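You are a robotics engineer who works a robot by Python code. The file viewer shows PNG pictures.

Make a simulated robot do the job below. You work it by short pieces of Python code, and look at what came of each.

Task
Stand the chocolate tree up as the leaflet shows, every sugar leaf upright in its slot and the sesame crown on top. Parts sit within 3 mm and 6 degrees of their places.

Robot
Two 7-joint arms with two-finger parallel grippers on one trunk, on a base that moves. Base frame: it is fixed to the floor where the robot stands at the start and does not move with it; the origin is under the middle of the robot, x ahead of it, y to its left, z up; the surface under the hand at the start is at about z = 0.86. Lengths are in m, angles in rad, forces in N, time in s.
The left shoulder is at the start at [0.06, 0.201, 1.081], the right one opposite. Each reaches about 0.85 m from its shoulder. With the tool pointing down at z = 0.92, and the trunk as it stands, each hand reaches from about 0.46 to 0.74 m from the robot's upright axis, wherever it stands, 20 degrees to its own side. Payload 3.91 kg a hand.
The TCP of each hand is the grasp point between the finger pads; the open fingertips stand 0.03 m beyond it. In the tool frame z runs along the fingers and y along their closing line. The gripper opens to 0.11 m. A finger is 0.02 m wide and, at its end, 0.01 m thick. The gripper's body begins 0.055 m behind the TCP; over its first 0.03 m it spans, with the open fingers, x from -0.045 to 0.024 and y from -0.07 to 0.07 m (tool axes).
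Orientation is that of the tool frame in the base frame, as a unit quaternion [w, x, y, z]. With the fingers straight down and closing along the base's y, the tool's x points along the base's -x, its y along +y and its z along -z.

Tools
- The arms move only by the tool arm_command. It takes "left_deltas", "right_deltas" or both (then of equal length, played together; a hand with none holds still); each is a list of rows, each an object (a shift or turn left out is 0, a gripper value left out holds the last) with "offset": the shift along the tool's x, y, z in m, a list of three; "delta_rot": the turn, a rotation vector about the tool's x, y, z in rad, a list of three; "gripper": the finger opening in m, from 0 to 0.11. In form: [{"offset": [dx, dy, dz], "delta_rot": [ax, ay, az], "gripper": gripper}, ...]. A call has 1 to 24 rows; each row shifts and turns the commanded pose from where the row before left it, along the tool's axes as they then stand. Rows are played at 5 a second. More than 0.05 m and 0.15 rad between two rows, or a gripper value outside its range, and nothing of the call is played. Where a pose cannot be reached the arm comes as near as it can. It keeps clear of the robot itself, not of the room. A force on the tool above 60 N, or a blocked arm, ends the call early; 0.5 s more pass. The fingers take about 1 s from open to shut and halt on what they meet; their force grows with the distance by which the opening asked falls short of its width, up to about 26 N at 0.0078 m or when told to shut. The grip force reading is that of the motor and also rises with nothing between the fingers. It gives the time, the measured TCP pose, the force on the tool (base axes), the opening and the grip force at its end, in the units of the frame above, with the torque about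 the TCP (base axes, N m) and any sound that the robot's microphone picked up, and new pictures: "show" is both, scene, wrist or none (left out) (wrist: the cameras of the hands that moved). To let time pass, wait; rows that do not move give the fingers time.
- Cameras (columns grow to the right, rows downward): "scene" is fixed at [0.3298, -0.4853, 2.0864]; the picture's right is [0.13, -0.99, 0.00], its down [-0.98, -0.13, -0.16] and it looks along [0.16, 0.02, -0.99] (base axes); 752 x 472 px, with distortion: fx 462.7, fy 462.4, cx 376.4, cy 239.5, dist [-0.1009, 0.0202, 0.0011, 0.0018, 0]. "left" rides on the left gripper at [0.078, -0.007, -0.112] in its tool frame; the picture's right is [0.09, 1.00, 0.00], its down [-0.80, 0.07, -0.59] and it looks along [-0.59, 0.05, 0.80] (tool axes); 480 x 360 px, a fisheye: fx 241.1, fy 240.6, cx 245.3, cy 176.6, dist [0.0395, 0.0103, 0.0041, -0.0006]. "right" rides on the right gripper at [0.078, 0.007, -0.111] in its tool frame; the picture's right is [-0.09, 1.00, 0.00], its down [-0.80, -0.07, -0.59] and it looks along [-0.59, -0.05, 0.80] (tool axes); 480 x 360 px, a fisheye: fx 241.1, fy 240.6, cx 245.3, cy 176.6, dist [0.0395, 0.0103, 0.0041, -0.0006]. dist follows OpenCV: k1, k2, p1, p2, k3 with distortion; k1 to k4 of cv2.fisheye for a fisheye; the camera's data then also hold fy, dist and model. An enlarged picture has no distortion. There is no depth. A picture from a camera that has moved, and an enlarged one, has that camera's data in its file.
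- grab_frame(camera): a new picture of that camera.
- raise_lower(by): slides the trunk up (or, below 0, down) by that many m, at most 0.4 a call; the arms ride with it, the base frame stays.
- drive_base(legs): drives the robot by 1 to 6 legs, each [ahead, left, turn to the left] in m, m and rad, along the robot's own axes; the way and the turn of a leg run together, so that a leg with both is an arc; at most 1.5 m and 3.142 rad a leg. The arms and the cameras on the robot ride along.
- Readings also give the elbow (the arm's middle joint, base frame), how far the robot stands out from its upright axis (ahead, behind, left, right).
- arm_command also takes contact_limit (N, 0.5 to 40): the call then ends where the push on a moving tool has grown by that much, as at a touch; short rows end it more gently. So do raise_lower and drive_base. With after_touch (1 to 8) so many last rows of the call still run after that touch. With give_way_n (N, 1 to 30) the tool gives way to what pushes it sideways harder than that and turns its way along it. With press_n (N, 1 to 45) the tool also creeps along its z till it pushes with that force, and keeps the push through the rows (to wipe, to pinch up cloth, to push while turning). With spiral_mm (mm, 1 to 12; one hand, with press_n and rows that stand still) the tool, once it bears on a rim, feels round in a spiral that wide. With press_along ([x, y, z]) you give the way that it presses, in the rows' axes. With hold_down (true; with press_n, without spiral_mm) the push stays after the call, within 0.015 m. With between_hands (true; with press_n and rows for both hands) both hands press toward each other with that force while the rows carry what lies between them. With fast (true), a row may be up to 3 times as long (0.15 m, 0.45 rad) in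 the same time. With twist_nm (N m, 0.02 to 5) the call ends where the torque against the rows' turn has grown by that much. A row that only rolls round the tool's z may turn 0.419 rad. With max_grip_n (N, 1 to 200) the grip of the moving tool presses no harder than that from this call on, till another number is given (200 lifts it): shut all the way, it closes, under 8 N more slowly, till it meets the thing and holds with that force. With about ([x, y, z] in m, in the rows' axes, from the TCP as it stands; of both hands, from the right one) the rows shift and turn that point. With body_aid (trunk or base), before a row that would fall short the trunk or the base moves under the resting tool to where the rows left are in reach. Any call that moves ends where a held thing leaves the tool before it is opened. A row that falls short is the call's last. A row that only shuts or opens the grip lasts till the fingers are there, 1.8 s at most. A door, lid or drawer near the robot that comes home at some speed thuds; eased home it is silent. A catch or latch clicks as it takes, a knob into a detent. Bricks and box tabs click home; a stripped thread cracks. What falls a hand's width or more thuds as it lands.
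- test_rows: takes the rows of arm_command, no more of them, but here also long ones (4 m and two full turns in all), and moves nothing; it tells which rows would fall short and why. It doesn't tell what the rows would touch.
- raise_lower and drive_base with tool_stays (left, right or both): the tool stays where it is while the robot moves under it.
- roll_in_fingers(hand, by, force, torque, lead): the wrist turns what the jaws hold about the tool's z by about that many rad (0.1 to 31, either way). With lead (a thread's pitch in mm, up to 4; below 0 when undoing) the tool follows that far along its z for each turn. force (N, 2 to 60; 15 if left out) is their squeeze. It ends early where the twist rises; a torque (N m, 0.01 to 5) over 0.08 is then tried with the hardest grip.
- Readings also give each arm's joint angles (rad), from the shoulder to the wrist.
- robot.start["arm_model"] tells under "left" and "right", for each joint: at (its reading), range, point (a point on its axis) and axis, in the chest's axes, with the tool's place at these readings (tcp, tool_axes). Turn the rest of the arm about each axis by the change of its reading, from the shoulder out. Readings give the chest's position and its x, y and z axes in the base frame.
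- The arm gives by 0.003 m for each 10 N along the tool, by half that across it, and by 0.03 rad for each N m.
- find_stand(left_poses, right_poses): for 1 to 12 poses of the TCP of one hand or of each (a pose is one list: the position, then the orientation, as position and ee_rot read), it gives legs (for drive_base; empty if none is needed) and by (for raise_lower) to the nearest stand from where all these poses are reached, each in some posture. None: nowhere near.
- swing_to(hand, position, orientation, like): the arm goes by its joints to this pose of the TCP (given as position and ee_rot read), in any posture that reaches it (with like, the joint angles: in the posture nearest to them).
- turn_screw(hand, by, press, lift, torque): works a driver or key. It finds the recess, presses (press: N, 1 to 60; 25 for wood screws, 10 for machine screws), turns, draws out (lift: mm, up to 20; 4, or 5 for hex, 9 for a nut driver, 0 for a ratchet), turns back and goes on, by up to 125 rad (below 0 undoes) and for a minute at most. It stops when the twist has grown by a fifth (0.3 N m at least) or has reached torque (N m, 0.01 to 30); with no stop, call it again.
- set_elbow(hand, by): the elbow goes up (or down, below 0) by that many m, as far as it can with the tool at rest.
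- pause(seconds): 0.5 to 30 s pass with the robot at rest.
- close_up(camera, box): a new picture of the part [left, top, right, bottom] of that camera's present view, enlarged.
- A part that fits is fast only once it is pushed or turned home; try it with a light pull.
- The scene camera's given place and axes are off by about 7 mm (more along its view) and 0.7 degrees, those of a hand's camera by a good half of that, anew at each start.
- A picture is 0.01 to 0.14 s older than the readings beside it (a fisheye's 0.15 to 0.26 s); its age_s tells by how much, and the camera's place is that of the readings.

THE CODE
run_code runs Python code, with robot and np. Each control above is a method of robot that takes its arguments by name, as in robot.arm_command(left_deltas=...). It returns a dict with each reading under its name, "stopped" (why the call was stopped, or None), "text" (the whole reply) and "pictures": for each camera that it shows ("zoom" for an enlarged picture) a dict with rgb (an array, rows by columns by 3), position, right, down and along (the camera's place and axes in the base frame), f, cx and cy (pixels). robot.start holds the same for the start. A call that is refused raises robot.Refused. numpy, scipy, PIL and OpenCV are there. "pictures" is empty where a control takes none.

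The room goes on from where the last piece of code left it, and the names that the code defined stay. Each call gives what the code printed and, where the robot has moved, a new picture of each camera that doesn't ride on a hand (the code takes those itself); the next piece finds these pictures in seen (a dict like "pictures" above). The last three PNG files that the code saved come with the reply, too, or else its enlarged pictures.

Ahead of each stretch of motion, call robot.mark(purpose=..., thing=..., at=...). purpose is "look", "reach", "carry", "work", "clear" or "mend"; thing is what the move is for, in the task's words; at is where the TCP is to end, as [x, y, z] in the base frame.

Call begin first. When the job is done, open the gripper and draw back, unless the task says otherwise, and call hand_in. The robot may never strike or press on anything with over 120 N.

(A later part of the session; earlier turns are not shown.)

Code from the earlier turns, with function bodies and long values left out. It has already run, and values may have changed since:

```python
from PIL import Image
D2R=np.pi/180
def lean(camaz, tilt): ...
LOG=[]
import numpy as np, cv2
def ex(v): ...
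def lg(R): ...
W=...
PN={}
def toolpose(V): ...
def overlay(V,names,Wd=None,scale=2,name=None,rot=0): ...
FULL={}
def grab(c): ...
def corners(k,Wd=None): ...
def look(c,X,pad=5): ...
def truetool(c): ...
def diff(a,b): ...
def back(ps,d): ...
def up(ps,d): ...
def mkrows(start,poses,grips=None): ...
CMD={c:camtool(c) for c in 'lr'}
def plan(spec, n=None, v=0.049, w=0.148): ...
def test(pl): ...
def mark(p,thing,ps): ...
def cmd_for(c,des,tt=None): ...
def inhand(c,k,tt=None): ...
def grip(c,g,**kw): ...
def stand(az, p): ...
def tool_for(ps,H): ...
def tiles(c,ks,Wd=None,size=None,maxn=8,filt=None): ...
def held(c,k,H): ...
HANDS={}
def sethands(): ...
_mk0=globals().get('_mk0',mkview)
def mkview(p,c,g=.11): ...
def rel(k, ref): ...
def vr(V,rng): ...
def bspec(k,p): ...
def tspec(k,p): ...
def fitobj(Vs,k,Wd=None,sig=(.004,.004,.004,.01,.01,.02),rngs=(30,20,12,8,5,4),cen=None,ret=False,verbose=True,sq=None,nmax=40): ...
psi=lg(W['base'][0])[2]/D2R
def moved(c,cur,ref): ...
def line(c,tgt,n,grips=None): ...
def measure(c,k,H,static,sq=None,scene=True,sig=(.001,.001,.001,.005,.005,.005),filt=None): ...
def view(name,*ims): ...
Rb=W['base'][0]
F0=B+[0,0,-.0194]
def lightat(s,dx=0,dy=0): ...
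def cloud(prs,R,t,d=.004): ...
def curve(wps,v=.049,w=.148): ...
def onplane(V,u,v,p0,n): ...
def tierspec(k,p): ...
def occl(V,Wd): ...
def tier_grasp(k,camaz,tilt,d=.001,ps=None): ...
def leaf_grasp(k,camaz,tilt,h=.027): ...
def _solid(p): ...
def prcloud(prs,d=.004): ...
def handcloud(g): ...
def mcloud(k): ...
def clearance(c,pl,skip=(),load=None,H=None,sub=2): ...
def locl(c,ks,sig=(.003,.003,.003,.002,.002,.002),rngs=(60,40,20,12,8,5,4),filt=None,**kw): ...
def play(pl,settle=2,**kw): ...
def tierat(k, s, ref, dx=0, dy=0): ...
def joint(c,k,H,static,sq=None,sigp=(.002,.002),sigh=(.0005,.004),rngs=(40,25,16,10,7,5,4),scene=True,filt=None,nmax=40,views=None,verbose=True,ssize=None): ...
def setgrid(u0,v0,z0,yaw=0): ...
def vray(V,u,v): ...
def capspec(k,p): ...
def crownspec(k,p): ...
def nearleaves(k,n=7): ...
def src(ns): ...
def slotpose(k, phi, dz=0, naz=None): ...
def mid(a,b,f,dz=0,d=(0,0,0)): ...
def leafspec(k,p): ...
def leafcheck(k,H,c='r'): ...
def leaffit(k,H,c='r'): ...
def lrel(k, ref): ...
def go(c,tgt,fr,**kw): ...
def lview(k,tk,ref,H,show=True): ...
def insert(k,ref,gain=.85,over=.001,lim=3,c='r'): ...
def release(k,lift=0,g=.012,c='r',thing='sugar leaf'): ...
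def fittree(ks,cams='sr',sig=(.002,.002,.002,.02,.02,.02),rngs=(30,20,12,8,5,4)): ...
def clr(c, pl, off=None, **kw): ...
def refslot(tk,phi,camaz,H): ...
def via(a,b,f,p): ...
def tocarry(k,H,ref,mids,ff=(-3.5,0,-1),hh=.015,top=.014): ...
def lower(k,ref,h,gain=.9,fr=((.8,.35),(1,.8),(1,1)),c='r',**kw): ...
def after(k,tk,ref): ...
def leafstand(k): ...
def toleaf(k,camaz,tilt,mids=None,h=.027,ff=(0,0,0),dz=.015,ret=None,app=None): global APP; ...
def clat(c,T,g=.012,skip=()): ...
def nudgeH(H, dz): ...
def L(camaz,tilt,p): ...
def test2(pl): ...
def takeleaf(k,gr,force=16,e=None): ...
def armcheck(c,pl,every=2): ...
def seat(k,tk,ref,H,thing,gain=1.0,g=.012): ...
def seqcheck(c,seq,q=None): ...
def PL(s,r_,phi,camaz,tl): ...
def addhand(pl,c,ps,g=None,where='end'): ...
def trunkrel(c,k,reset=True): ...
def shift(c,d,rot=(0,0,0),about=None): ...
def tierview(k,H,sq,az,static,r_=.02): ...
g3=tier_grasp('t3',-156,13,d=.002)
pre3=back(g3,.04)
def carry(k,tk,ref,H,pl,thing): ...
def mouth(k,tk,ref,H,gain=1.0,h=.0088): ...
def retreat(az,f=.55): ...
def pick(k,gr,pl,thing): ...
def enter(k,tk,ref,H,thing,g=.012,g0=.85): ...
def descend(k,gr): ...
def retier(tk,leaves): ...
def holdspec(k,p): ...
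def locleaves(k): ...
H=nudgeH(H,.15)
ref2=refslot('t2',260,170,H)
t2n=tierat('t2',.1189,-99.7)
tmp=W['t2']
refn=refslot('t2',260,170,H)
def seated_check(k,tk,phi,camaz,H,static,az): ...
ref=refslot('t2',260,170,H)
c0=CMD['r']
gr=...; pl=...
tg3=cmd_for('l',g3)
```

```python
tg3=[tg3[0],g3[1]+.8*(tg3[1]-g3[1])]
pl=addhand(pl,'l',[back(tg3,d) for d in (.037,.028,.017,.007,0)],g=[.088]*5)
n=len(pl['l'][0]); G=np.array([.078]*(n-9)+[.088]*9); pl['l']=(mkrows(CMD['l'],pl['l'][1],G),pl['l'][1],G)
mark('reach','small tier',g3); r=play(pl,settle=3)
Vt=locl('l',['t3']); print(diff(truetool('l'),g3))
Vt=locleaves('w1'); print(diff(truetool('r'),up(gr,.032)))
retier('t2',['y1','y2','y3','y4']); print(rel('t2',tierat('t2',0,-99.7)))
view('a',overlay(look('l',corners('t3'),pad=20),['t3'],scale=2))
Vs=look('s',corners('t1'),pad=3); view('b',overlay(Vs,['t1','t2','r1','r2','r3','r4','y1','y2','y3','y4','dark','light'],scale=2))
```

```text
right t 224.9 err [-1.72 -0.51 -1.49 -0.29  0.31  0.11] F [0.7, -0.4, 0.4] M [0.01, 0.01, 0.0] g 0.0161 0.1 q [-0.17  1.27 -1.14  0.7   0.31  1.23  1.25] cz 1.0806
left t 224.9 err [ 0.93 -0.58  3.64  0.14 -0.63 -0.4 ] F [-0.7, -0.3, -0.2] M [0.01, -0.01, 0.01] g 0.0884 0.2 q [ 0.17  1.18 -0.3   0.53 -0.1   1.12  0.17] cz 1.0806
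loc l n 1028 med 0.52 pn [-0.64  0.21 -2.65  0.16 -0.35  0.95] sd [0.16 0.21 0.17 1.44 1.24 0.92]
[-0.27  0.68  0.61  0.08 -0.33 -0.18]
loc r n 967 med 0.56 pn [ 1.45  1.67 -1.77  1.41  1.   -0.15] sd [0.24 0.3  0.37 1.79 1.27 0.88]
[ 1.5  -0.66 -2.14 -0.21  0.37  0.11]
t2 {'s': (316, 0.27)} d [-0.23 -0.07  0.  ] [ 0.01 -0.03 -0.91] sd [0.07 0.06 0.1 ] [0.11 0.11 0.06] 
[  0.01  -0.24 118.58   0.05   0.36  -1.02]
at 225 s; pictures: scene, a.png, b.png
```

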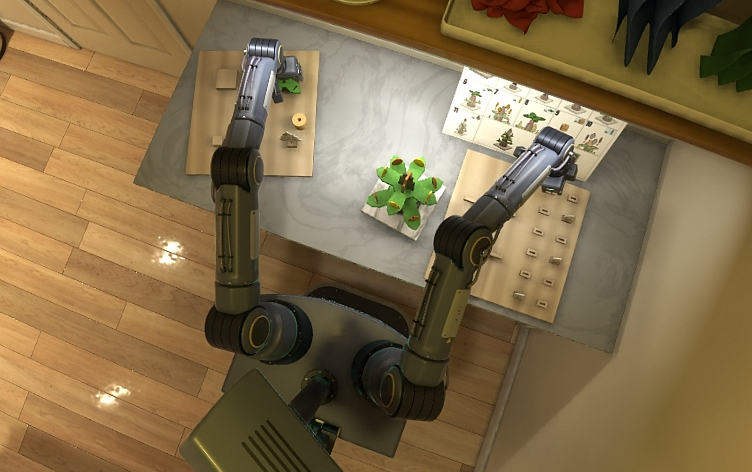

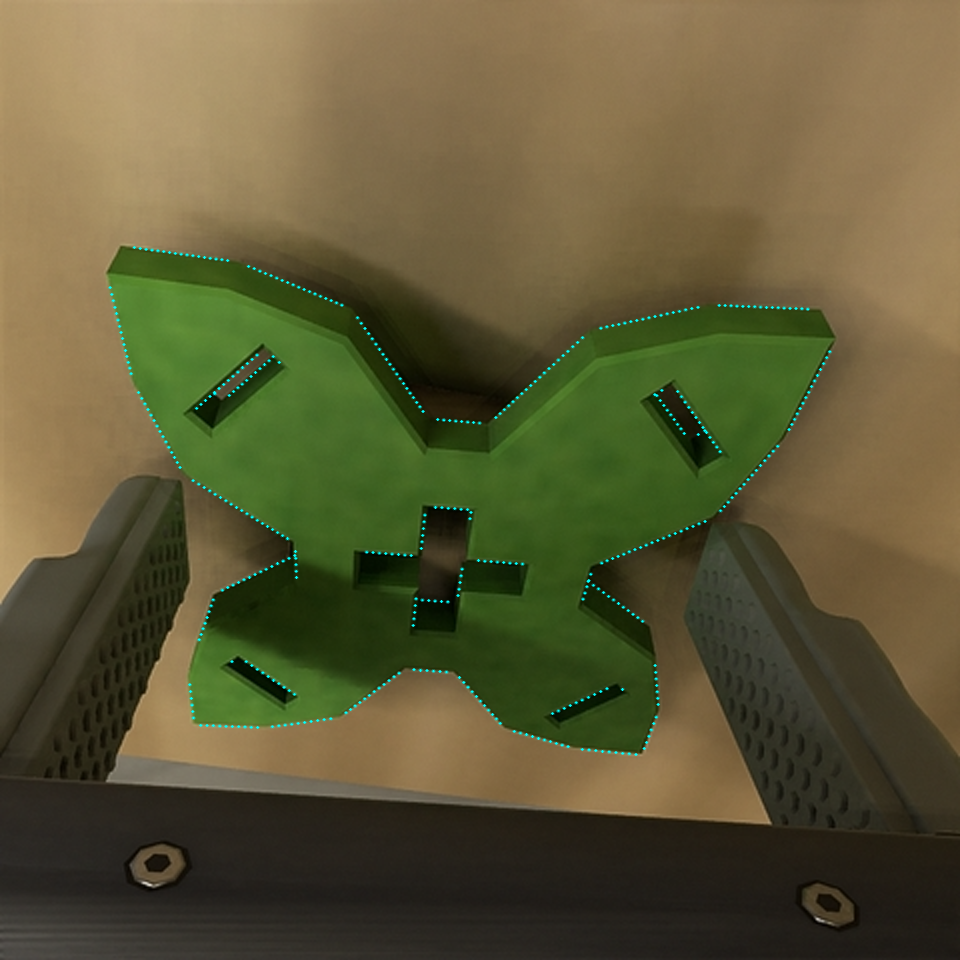

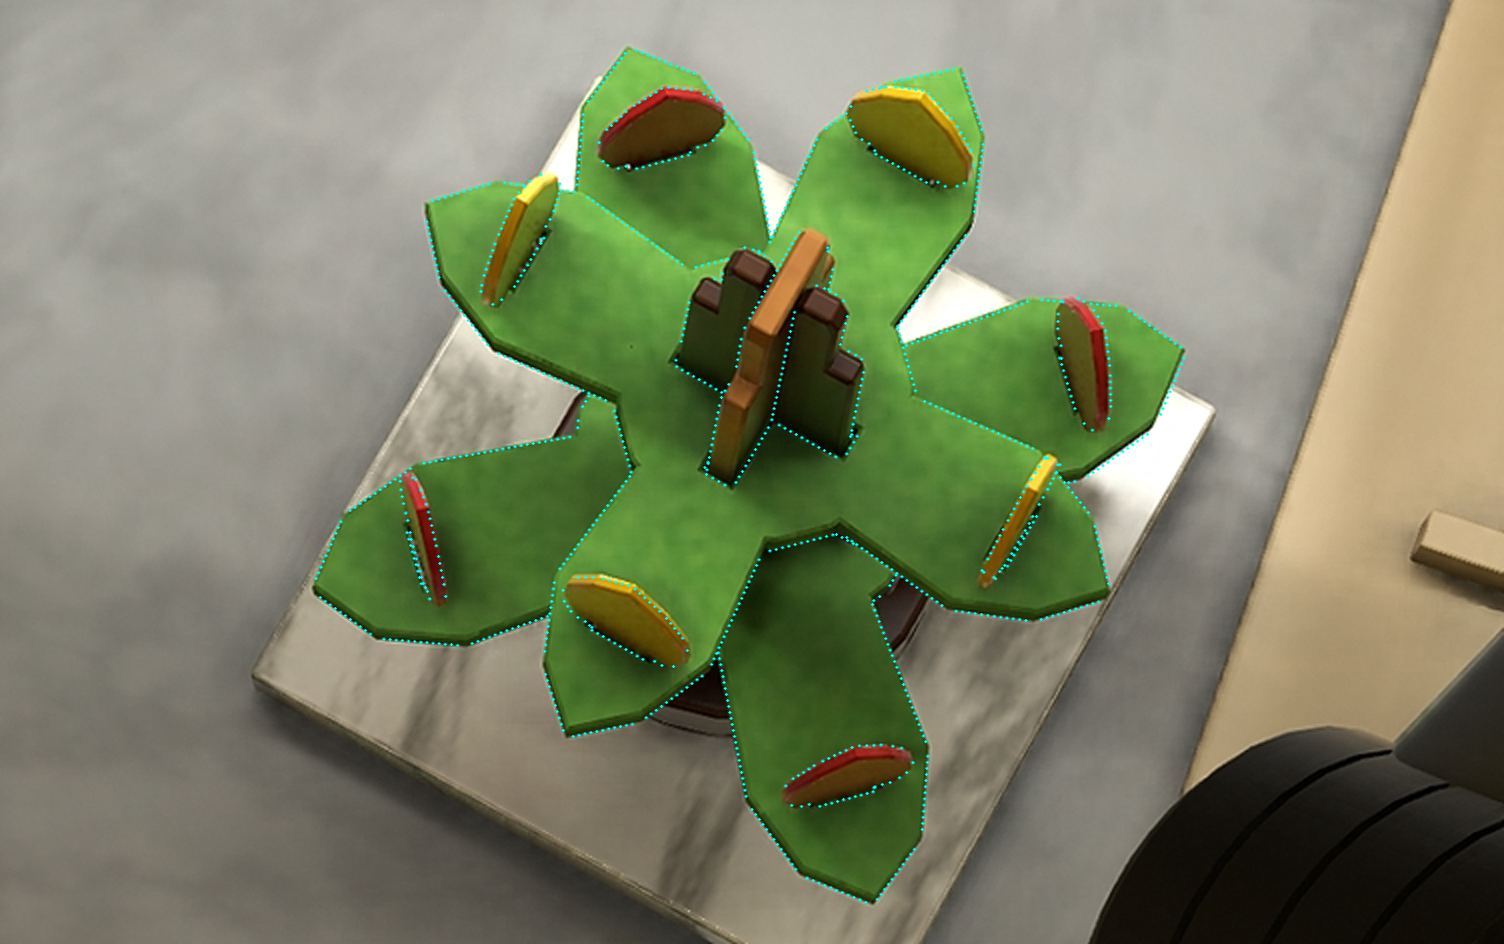

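```python
r=grip('l',0,max_grip_n=14); print(r.get('left_mean force'),r['left_moment'])
H3=inhand('l','t3'); grab('s'); sethands(); SQ3=[np.sqrt(.5),-np.sqrt(.5),0]
print(H3[0].round(3)); a_=H3[0].T@[0,1,0]; print(a_); SQ3=list(a_)
H3,vs=joint('l','t3',H3,[],sq=SQ3,sigh=(.0015,.05),rngs=(60,40,25,16,10,7,5,4))
print(H3,W['t3'][1],lg(W['t3'][0])/D2R)
view('a',overlay(look('l',corners('t3'),pad=20),['t3'],scale=2))
```

```text
grip 230.1 0.0648 12.7 [0.3, 1.3, 0.2] None
[-0.3, 0.11, 0.37] [-0.09, 0.03, -0.02]
[[-0.691 -0.687 -0.228]
 [-0.705  0.709 -0.002]
 [ 0.163  0.159 -0.974]]
[-0.7047  0.7095 -0.0018]
joint t3 {'in': (928, 0.5), 'sc': (78, 0.35)} pn [ 0.   1.1  0.5  0.5 -0.2  0.7] dH [ -2.   -0.3  -2.   -0.7 -29.1   1.7] sq -0.001 sd [0.68 0.66 1.69]
[array([[-0.6938, -0.6921, -0.1991],
       [-0.7058,  0.7084, -0.0029],
       [ 0.1431,  0.1385, -0.98  ]]), array([-0.0022,  0.0001,  0.021 ])] [0.9243 0.0676 0.8941] [  1.0321  -1.3576 -20.8744]
at 232 s; pictures: scene, a.png
```

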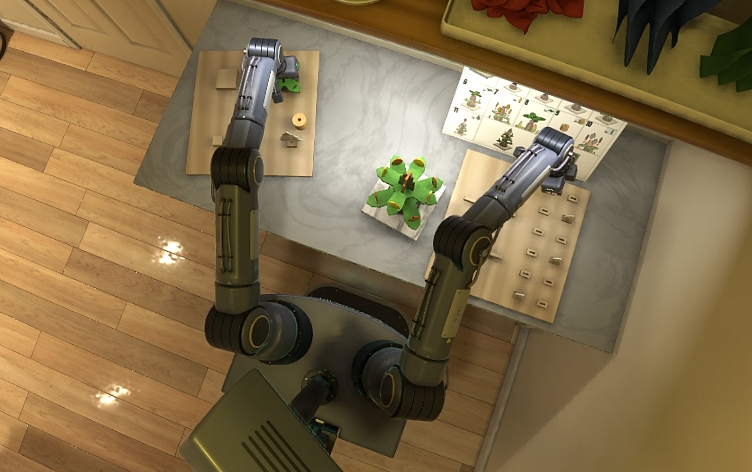

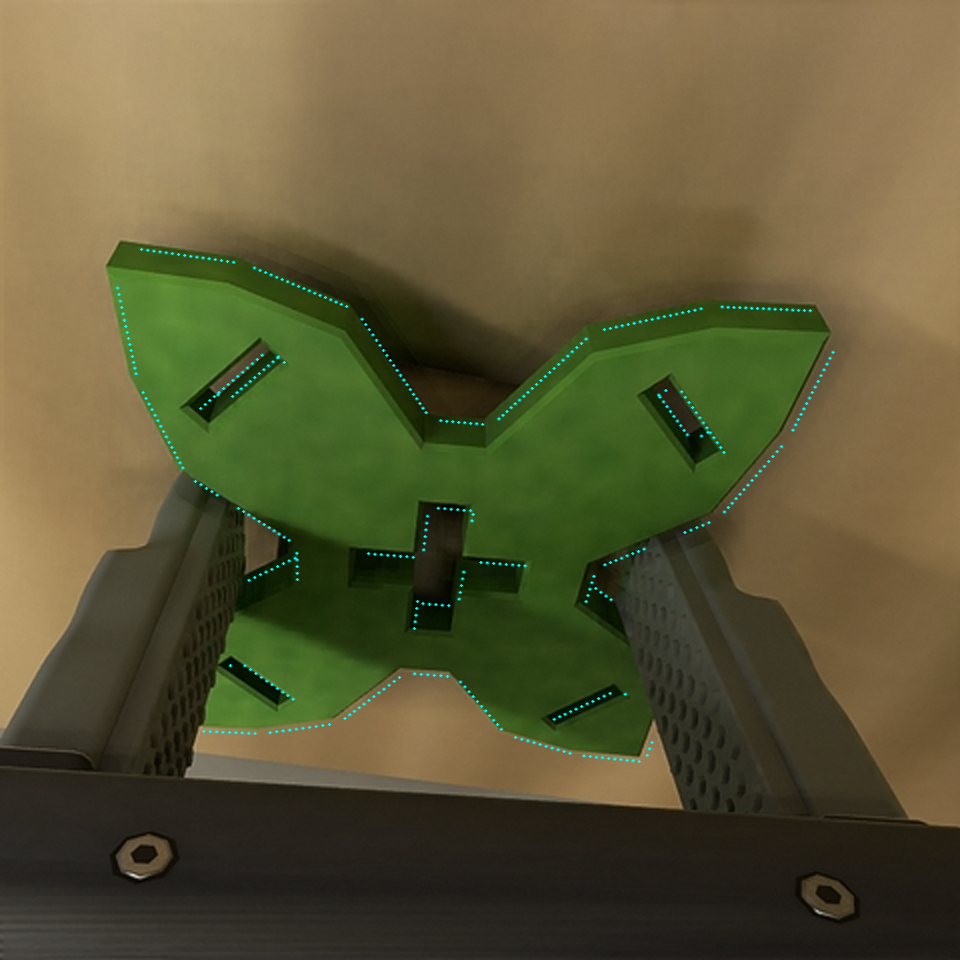

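```python
import time
def hfit(c,k,H,sq,sig=(.002,.002,.002,.05,.05,.05)):
    held(c,k,H); sethands(); Vw=tiles(c,[k],size=200); W[k]=fitobj(Vw,k,sig=sig,rngs=(40,25,16,10,7,5,4),sq=sq); Hn=inhand(c,k,list(toolpose(Vw[0]))); return Hn,Vw
for i in range(2):
    H3,Vw=hfit('l','t3',H3,SQ3); print(H3[1].round(4),np.degrees(np.arccos(-H3[0][2,2])).round(2),lg(W['t3'][0])/D2R,FULL['l']['age_s'])
view('a',*[overlay(v,['t3'],scale=1.3) for v in Vw])
Vs=look('s',corners('t1'),pad=3); view('b',overlay(Vs,['t1','t2','r1','r2','r3','r4','y1','y2','y3','y4','dark','light'],scale=2))
```

```text
t3 {'l': (300, 0.19)} d [ 0.03  0.   -0.06] [-0.06 -0.1  -0.06] sd [0.28 0.17 0.39] [0.23 0.32 0.15] [0.001]
[-0.0022  0.0001  0.0211] 11.42 [  0.9578  -1.4678 -20.9662] 0.235
t3 {'l': (300, 0.19)} d [ 0.    0.   -0.01] [-0.   -0.01 -0.  ] sd [0.28 0.17 0.39] [0.23 0.32 0.15] [0.001]
[-0.0022  0.0001  0.0211] 11.41 [  0.9561  -1.473  -20.9683] 0.207
at 235 s; pictures: a.png, b.png
```

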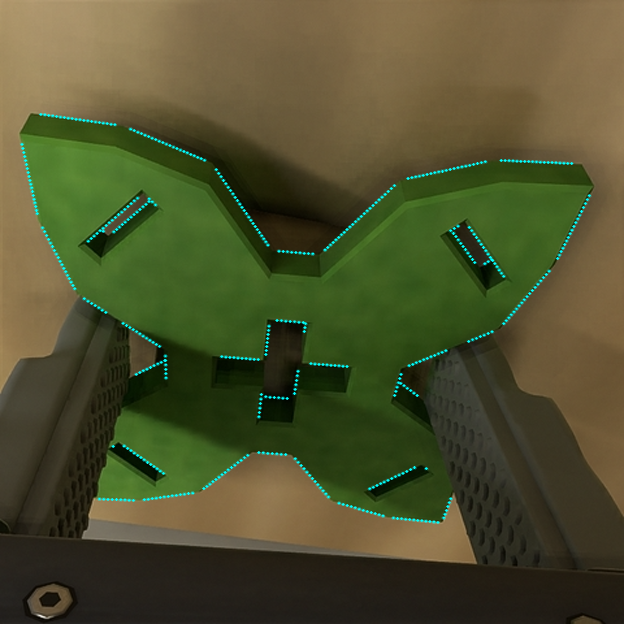

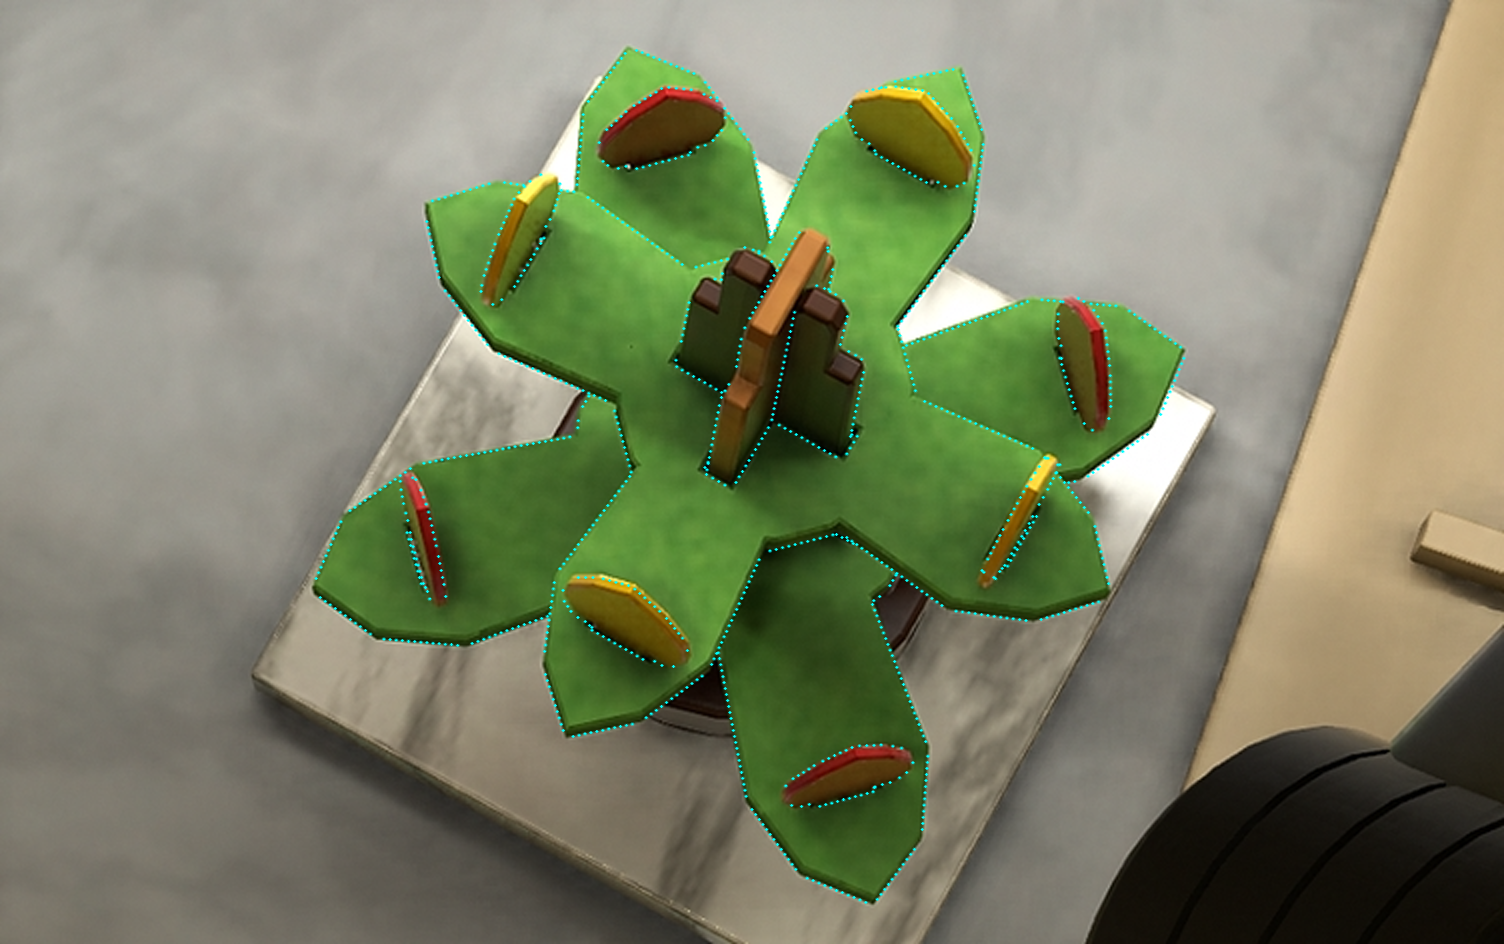

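```python
r0=robot.grab_frame(camera='left'); print(r0.keys(), r0['text'][:300])
ims=[]; 
for i in range(3):
    Vs=look('s',corners('t1'),pad=3); ims.append(cv2.GaussianBlur(Vs['rgb'].astype(np.float32),(0,0),1)); Vl=robot.grab_frame(camera='left')['pictures']['left']; Vr=robot.grab_frame(camera='right')['pictures']['right']; print(np.round(Vl['position'],4),np.round(Vr['position'],4)); time.sleep(.25)
d=np.maximum(np.abs(ims[0]-ims[1]),np.abs(ims[1]-ims[2])).max(2); print(d.max(),np.percentile(d,99.9))
Image.fromarray(np.clip(d*12,0,255).astype(np.uint8)).save('a.png')
```

```text
dict_keys(['stopped', 'text', 'taken', 'pictures']) taken
[ 0.8121 -0.1624  1.0029] [ 0.7231 -0.7836  1.0184]
[ 0.8121 -0.1624  1.0029] [ 0.7232 -0.7836  1.0184]
[ 0.8121 -0.1624  1.0029] [ 0.7231 -0.7836  1.0184]
10.530876 2.456944
at 238 s; pictures: a.png
```

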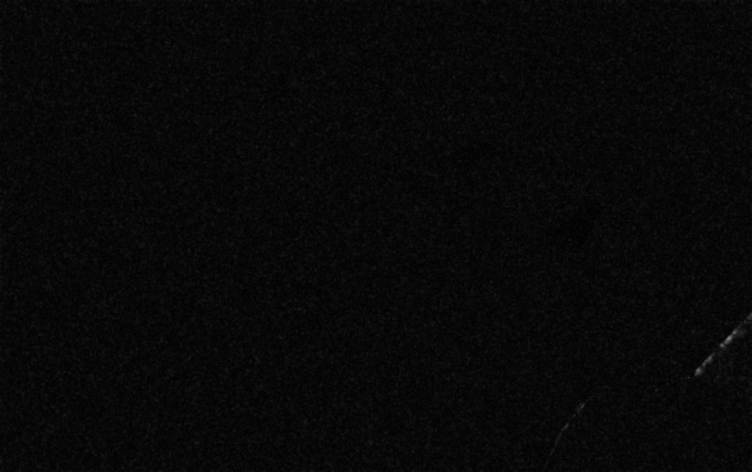

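```python
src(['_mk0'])
_PIDS=[]
def mkview(p,c,g=.11):
    V=_mk0(p,c,g); V['hands']=dict(HANDS)
    if c!='s':
        for pid,c_,t_,n_ in _PIDS[::-1][:12]:
            if c_==c and n_==len(LOG) and np.linalg.norm(t_-V['t'])<.0004: V['pid']=pid; break
        else: _PIDS.append((V['pid'],c,V['t'].copy(),len(LOG)))
    return V
az3=-20.9+(psi-180+156); hov=tool_for(tierat('t3',.223,az3),H3); c0=CMD['l']; print(diff(hov,[lean(psi-180,11.4),hov[1]]))
hov=[hov[0],hov[1]-np.array([-1,0,0])/1e3]
a=[up(c0,.012),[c0[0],c0[1]+[-.004,-.002,.033]]]
pl=plan({'l':(a+[via(c0,hov,.25,(.85,.0,1.02)),via(c0,hov,.7,(.745,-.20,1.145)),via(c0,hov,.97,hov[1]+[0,.04,.02]),hov],None)})
test(pl); clr('l',pl,off=(-1,0,0),load='t3',H=H3); armcheck('l',pl)
```

```text
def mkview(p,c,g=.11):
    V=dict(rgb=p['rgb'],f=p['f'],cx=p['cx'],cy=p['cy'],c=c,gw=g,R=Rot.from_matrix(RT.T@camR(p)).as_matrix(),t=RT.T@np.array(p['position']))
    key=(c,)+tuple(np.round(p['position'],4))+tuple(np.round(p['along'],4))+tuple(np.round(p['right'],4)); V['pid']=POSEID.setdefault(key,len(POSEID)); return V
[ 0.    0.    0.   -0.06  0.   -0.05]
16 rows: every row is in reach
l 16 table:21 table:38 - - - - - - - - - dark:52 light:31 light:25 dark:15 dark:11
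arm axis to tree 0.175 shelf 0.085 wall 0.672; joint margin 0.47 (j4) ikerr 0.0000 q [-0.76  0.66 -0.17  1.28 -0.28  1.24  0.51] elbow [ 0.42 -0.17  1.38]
at 240 s; pictures: scene
```

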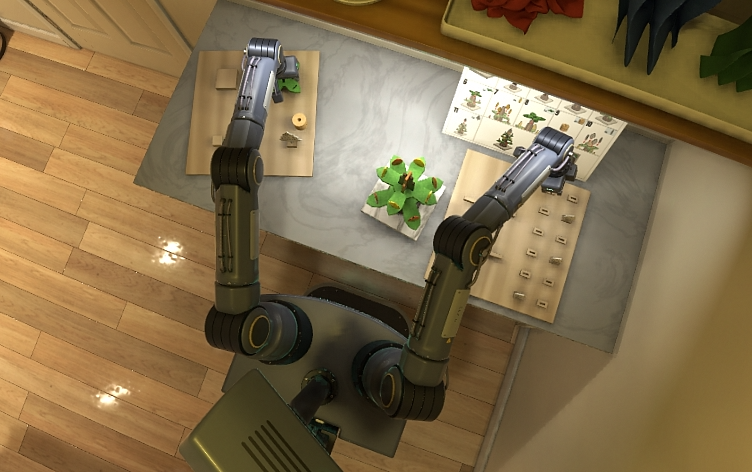

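```python
tgr=[cmd_for('r',gr)[0],CMD['r'][1]-[0,0,.032]-np.array([1.0,-.4,-1.5])/1e3]
pl=addhand(pl,'r',[up(tgr,d) for d in (.027,.017,.007,0)],where='start')
mark('carry','small tier',tool_for(tierat('t3',.1795,az3),H3)); r=play(pl,settle=4)
H3,Vw=hfit('l','t3',H3,SQ3); print(H3[1].round(4),np.degrees(np.arccos(-H3[0][2,2])).round(2))
def t3view(H):
    held('l','t3',H); sethands(); Vt=locl('l',['t2','t1','y1','y2','y3','y4','r2','r3'],rngs=(40,25,16,10,7,5,4),maxn=10); held('l','t3',H); print(rel('t3',tierat('t3',0,az3))); trunkrel('l','t3')
    X=np.array([W['t3'][1]+[a,b,c_] for a in(-.03,.03) for b in(-.03,.03) for c_ in(-.04,.01)])
    view('a',overlay(look('l',X,pad=2),['t3','dark','light','t2'],scale=2,rot=2))
t3view(H3); view('b',overlay(look('l',np.vstack([corners('t3'),corners('t2')]),pad=5),['t3','dark','light','t2','t1','y1','y2','y3','y4'],scale=2,rot=2))
```

```text
left t 246.9 err [-3.59  1.03  1.46  0.27 -0.37 -0.12] F [-0.2, -0.9, -0.1] M [0.03, 0.03, -0.03] g 0.0648 12.4 q [-0.74  0.64 -0.15  1.29 -0.31  1.24  0.52] cz 1.0793
right t 246.9 err [-2.46 -0.02 -0.49 -0.25  0.4   0.24] F [-0.4, -0.8, 0.1] M [-0.01, 0.0, 0.04] g 0.0161 0.0 q [-0.17  1.3  -1.12  0.74  0.32  1.16  1.27] cz 1.0793
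t3 {'l': (306, 0.15)} d [-0.03 -0.04 -0.05] [-0.11 -0.11 -0.08] sd [0.31 0.06 0.4 ] [0.27 0.29 0.14] [-0.]
[-0.0022  0.0001  0.021 ] 11.28
loc l n 1233 med 0.58 pn [ 0.35  0.19 -0.48  0.16 -1.1  -0.68] sd [0.25 0.26 0.21 1.01 0.98 0.81]
[ -2.78   0.83 225.31   0.27  -0.51  -0.25]
dark [-0.08 -0.2  -0.   -0.07 -0.02 -0.06] underside of t3 in trunk frame [225.31   0.81   2.52]
light [-0.11 -0.07 -0.    0.03 -0.15 -0.07] underside of t3 in trunk frame [225.31   1.98  -1.07]
at 251 s; pictures: scene, a.png, b.png
```

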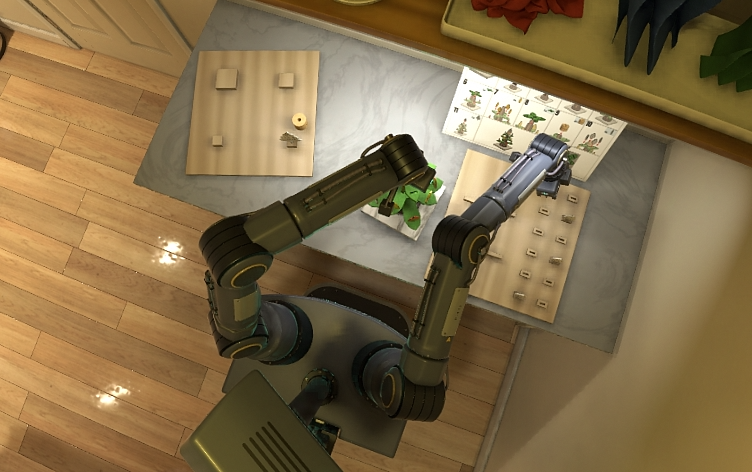

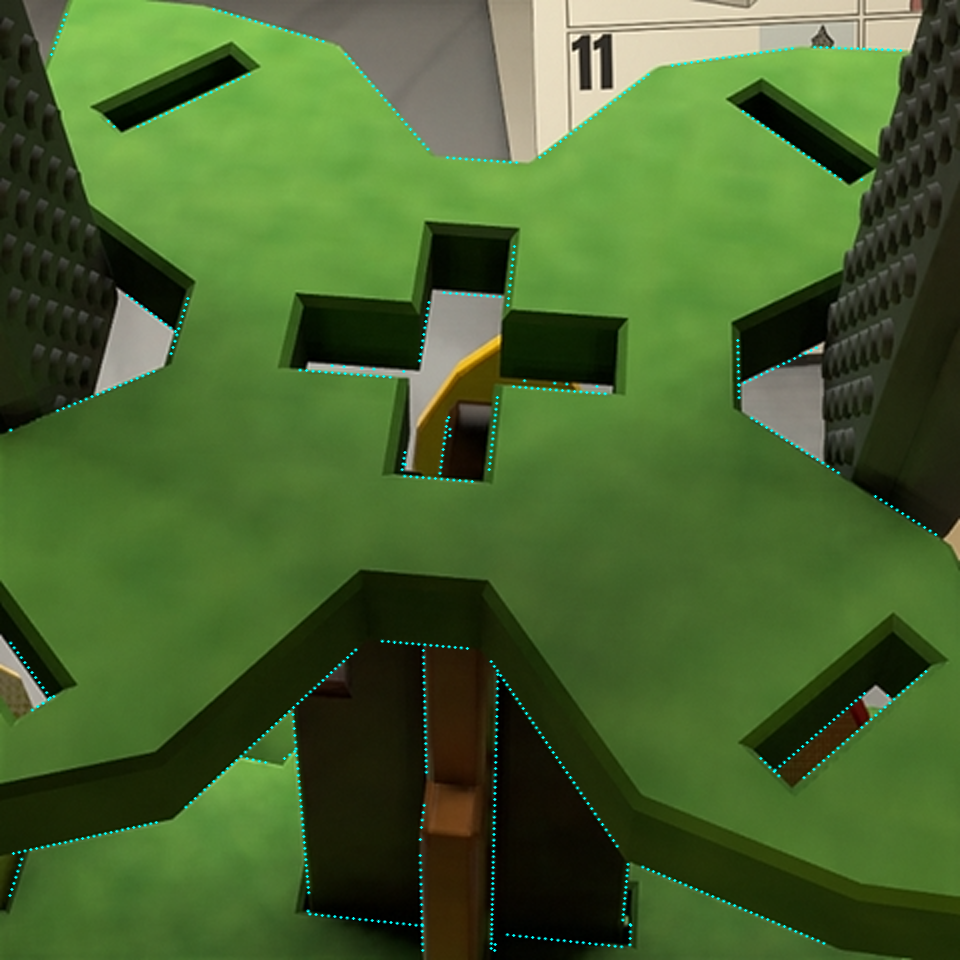

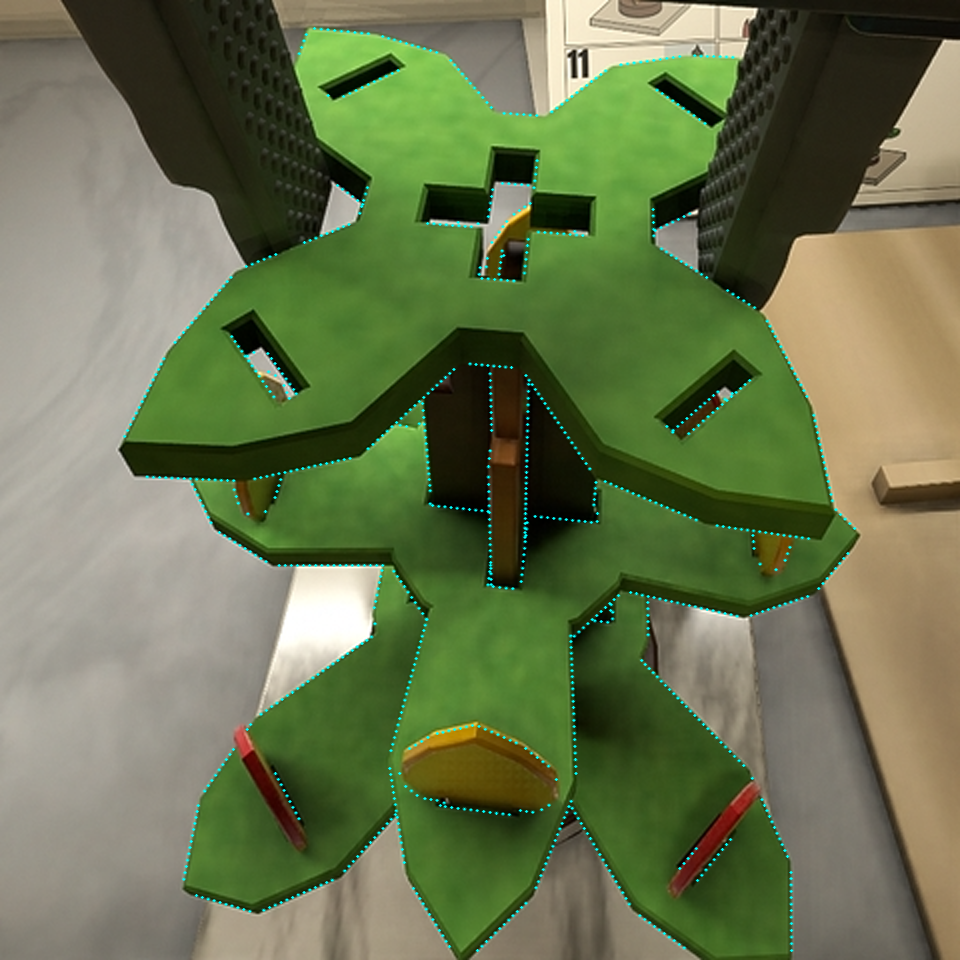

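```python
r=go('l',shift('l',(2.3,-.9,-10.5),(-.2,.4,.2),W['t3'][1]),[(.6,.35),(1,.8),(1,1)],settle=3)
t3view(H3)
```

```text
left t 254.6 err [-4.28 -0.44 -0.13  0.38 -0.24 -0.43] F [-0.6, -1.1, -0.5] M [0.01, -0.01, -0.01] g 0.0647 12.4 q [-0.74  0.66 -0.14  1.3  -0.3   1.22  0.52] cz 1.0793
loc l n 1355 med 0.70 pn [ 0.28  0.66  0.14 -0.47 -1.26  0.19] sd [0.24 0.24 0.19 0.95 1.   0.76]
[ -1.01  -1.04 213.94   0.12   0.01  -0.29]
dark [ 0.21  0.05  0.   -0.1   0.32 -0.07] underside of t3 in trunk frame [213.93  -1.44   2.42]
light [-0.04  0.04 -0.01  0.1  -0.09 -0.02] underside of t3 in trunk frame [213.96   0.64   0.69]
at 258 s; pictures: scene, a.png
```

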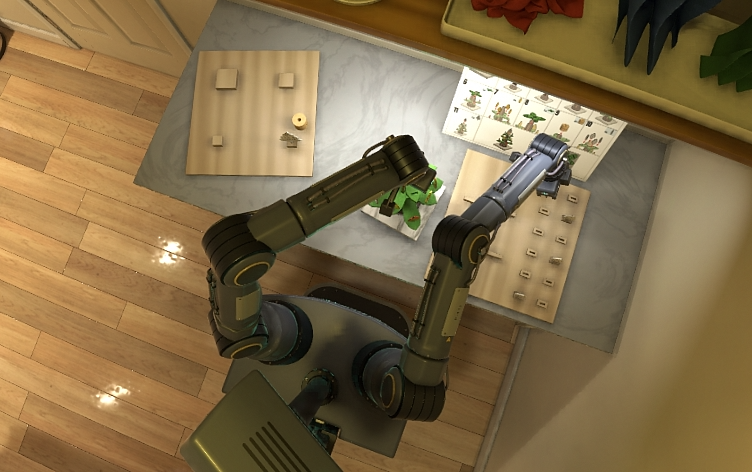

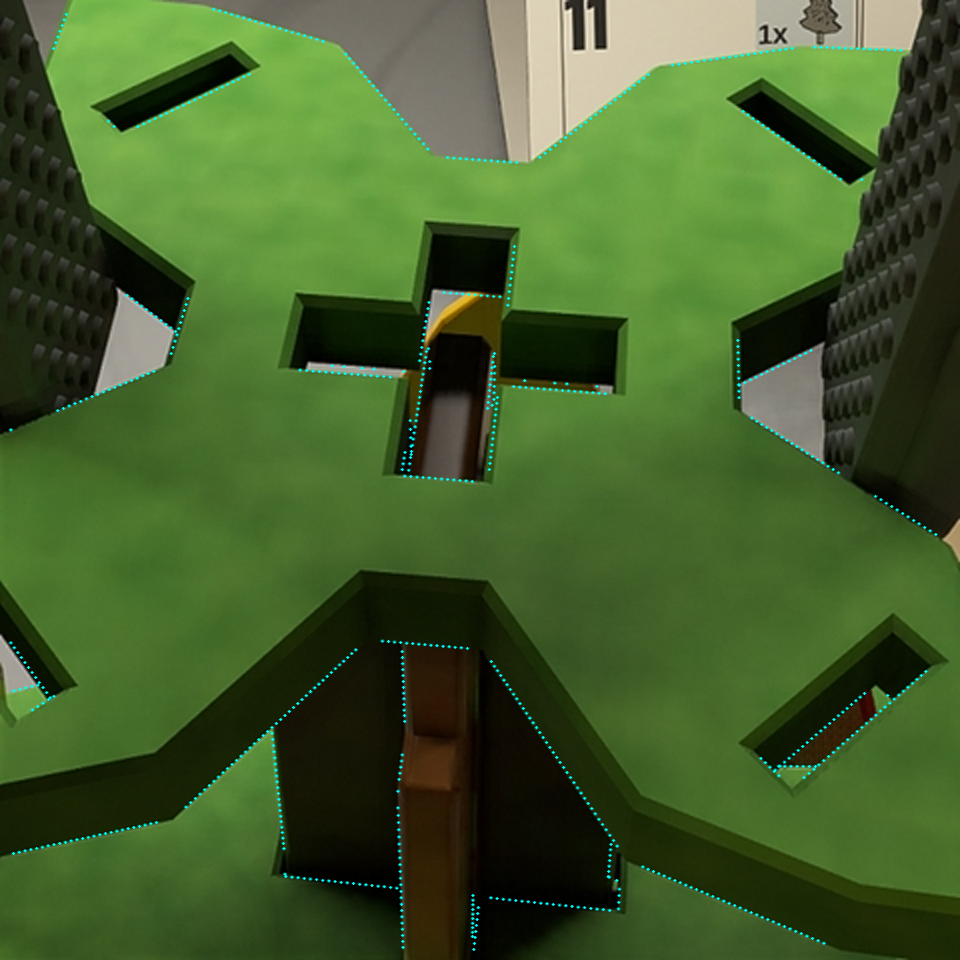

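```python
Wc={k:v for k,v in W.items() if k!='t3'}; top={}
for j,nom in [('dark',stand(180+psi,F0)),('light',lightat(0))]:
    Wc['dark']=stand(180+psi,F0); Wc['light']=lightat(0)
    ps=fitobj([Vs],j,Wd=Wc,sig=(.0004,.0004,.0001,.005,.005,.005),cen=np.zeros(3),rngs=(12,8,5,4)); top[j]=Rb.T@(ps[1]+ps[0][:,0]*.2116-F0)*1e3
print(top)
e=rel('t3',tierat('t3',0,az3)); dx=top['dark'][0]-e[0]; dy=top['light'][1]-e[1]; print(dx,dy)
r=go('l',shift('l',(dx*.95,dy*.75,-34.0),(-.1,0,.2),W['t3'][1]),[(.9,.01),(1,.07),(1,.18),(1,.42),(1,.7),(1,.9),(1,1)],contact_limit=3,settle=3)
print(r.get('left_mean force'))
H3,Vw=hfit('l','t3',H3,SQ3,sig=(.001,.001,.001,.03,.03,.03)); t3view(H3)
```

```text
dark {'s': (27, 0.21)} d [-0.04 -0.08 -0.  ] [-0.01 -0.09 -0.03] sd [0.36 0.3  0.1 ] [0.11 0.11 0.26] 
light {'s': (21, 0.15)} d [-0.03 -0.04 -0.  ] [ 0.05 -0.08  0.04] sd [0.37 0.32 0.1 ] [0.1  0.16 0.22] 
{'dark': array([ -0.3718,  -0.1026, 211.5986]), 'light': array([ -0.2703,  -0.2748, 211.5989])}
0.6381607877193689 0.7652165475463413
left t 262.6 err [-3.56  0.12  0.33 -0.04 -0.29 -0.03] F [-0.5, 0.2, -0.8] M [0.0, 0.01, 0.01] g 0.0647 11.7 q [-0.72  0.68 -0.15  1.38 -0.3   1.11  0.55] cz 1.0793
STOP ["stopped in row 9 (left hand): the force on the tool changed by as much as was asked; the commanded pose now lies on the row's line, as far along as the tool got"]
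[0.38, -0.16, 0.53]
t3 {'l': (278, 0.29)} d [-0.05  0.01  0.02] [ 0.01 -0.26 -0.  ] sd [0.3  0.07 0.39] [0.26 0.28 0.15] [-0.]
loc l n 1367 med 0.91 pn [ 0.69  0.78 -1.36 -1.78 -1.95 -2.56] sd [0.18 0.19 0.15 0.85 0.91 0.79]
[  0.52  -0.29 178.98  -0.39  -0.34   0.13]
dark [-0.04  0.19  0.01  0.   -0.02 -0.02] underside of t3 in trunk frame [178.97  -0.54  -0.69]
light [-0.09 -0.01 -0.01 -0.02 -0.17 -0.03] underside of t3 in trunk frame [178.98  -1.19   0.4 ]
at 266 s; pictures: scene, a.png
```

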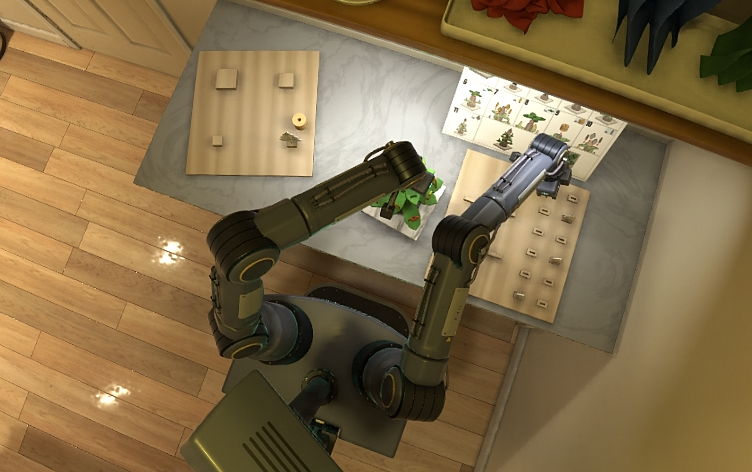

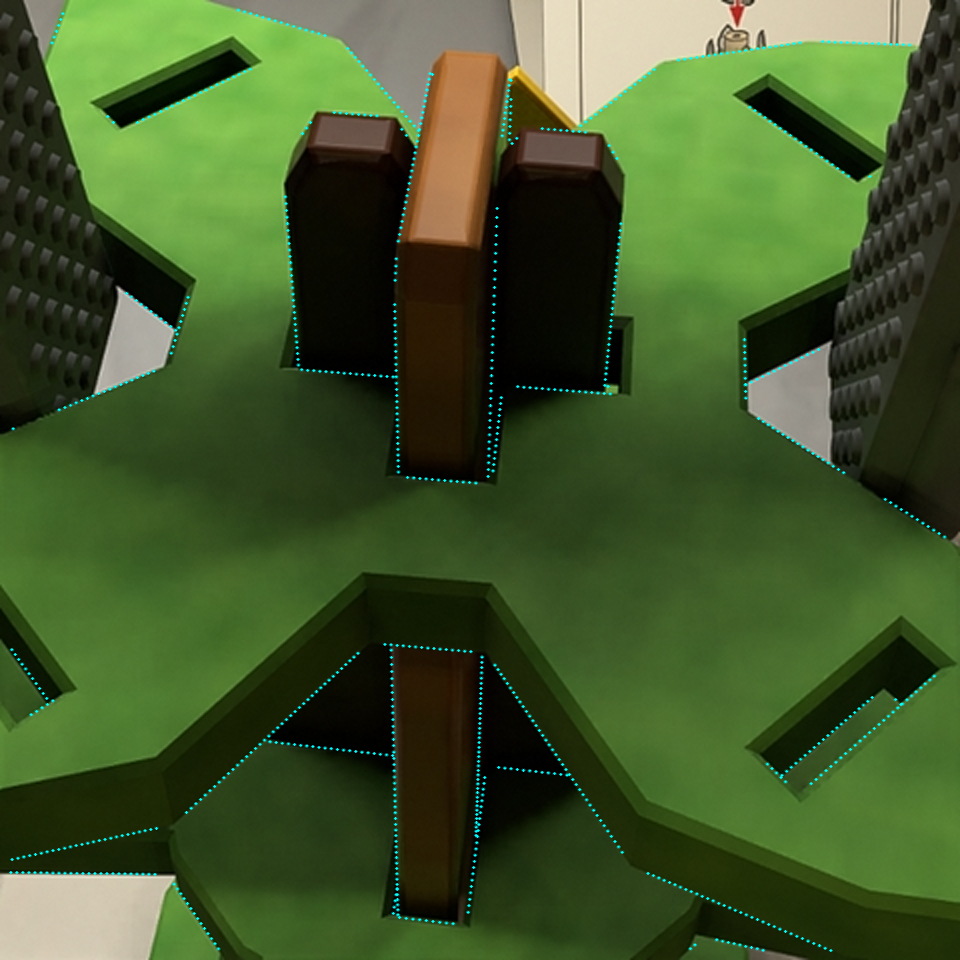

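```python
ct=CMD['l']; CMD['l']=[ex(-np.array([-.04,-.29,-.03])*D2R)@ct[0],ct[1]-np.array([-3.56,.12,0])/1e3]
mark('clear','small tier',back(CMD['l'],.06)); r=grip('l',.078)
grab('l'); sethands(); Vt=locl('l',['t2','t1','y2','y3','y4','r2','r3'],rngs=(30,20,12,8,5,4),maxn=10)
Vw=tiles('l',['t3'],size=200); W['t3']=fitobj(Vw,'t3',sig=(.001,.001,.001,.02,.02,.02),rngs=(25,16,10,7,5,4)); print(rel('t3',tierat('t3',0,az3)))
Image.fromarray(cv2.resize(np.rot90(FULL['l']['rgb'],2),None,fx=2.5,fy=2.5,interpolation=cv2.INTER_CUBIC)).save('a.png')
Image.fromarray(cv2.resize(np.rot90(grab('r')['rgb'],2),None,fx=2.5,fy=2.5,interpolation=cv2.INTER_CUBIC)).save('b.png')
Vc=look('s',np.vstack([corners('cap'),corners('crown')]),pad=3); view('c',overlay(Vc,['cap','crown'],scale=2))
```

```text
grip 266.8 0.0784 0.0 [0.2, -0.6, 0.3] None
loc l n 1307 med 0.62 pn [-0.29  2.59 -0.47 -1.24 -2.21 -1.88] sd [0.19 0.19 0.14 0.85 0.95 0.71]
t3 {'l': (304, 0.22)} d [ 0.02 -0.04 -0.33] [0.27 0.33 0.03] sd [0.12 0.06 0.14] [0.21 0.14 0.11] 
[  0.58  -0.34 178.64  -0.17   0.03   0.16]
at 267 s; pictures: scene, a.png, b.png, c.png
```

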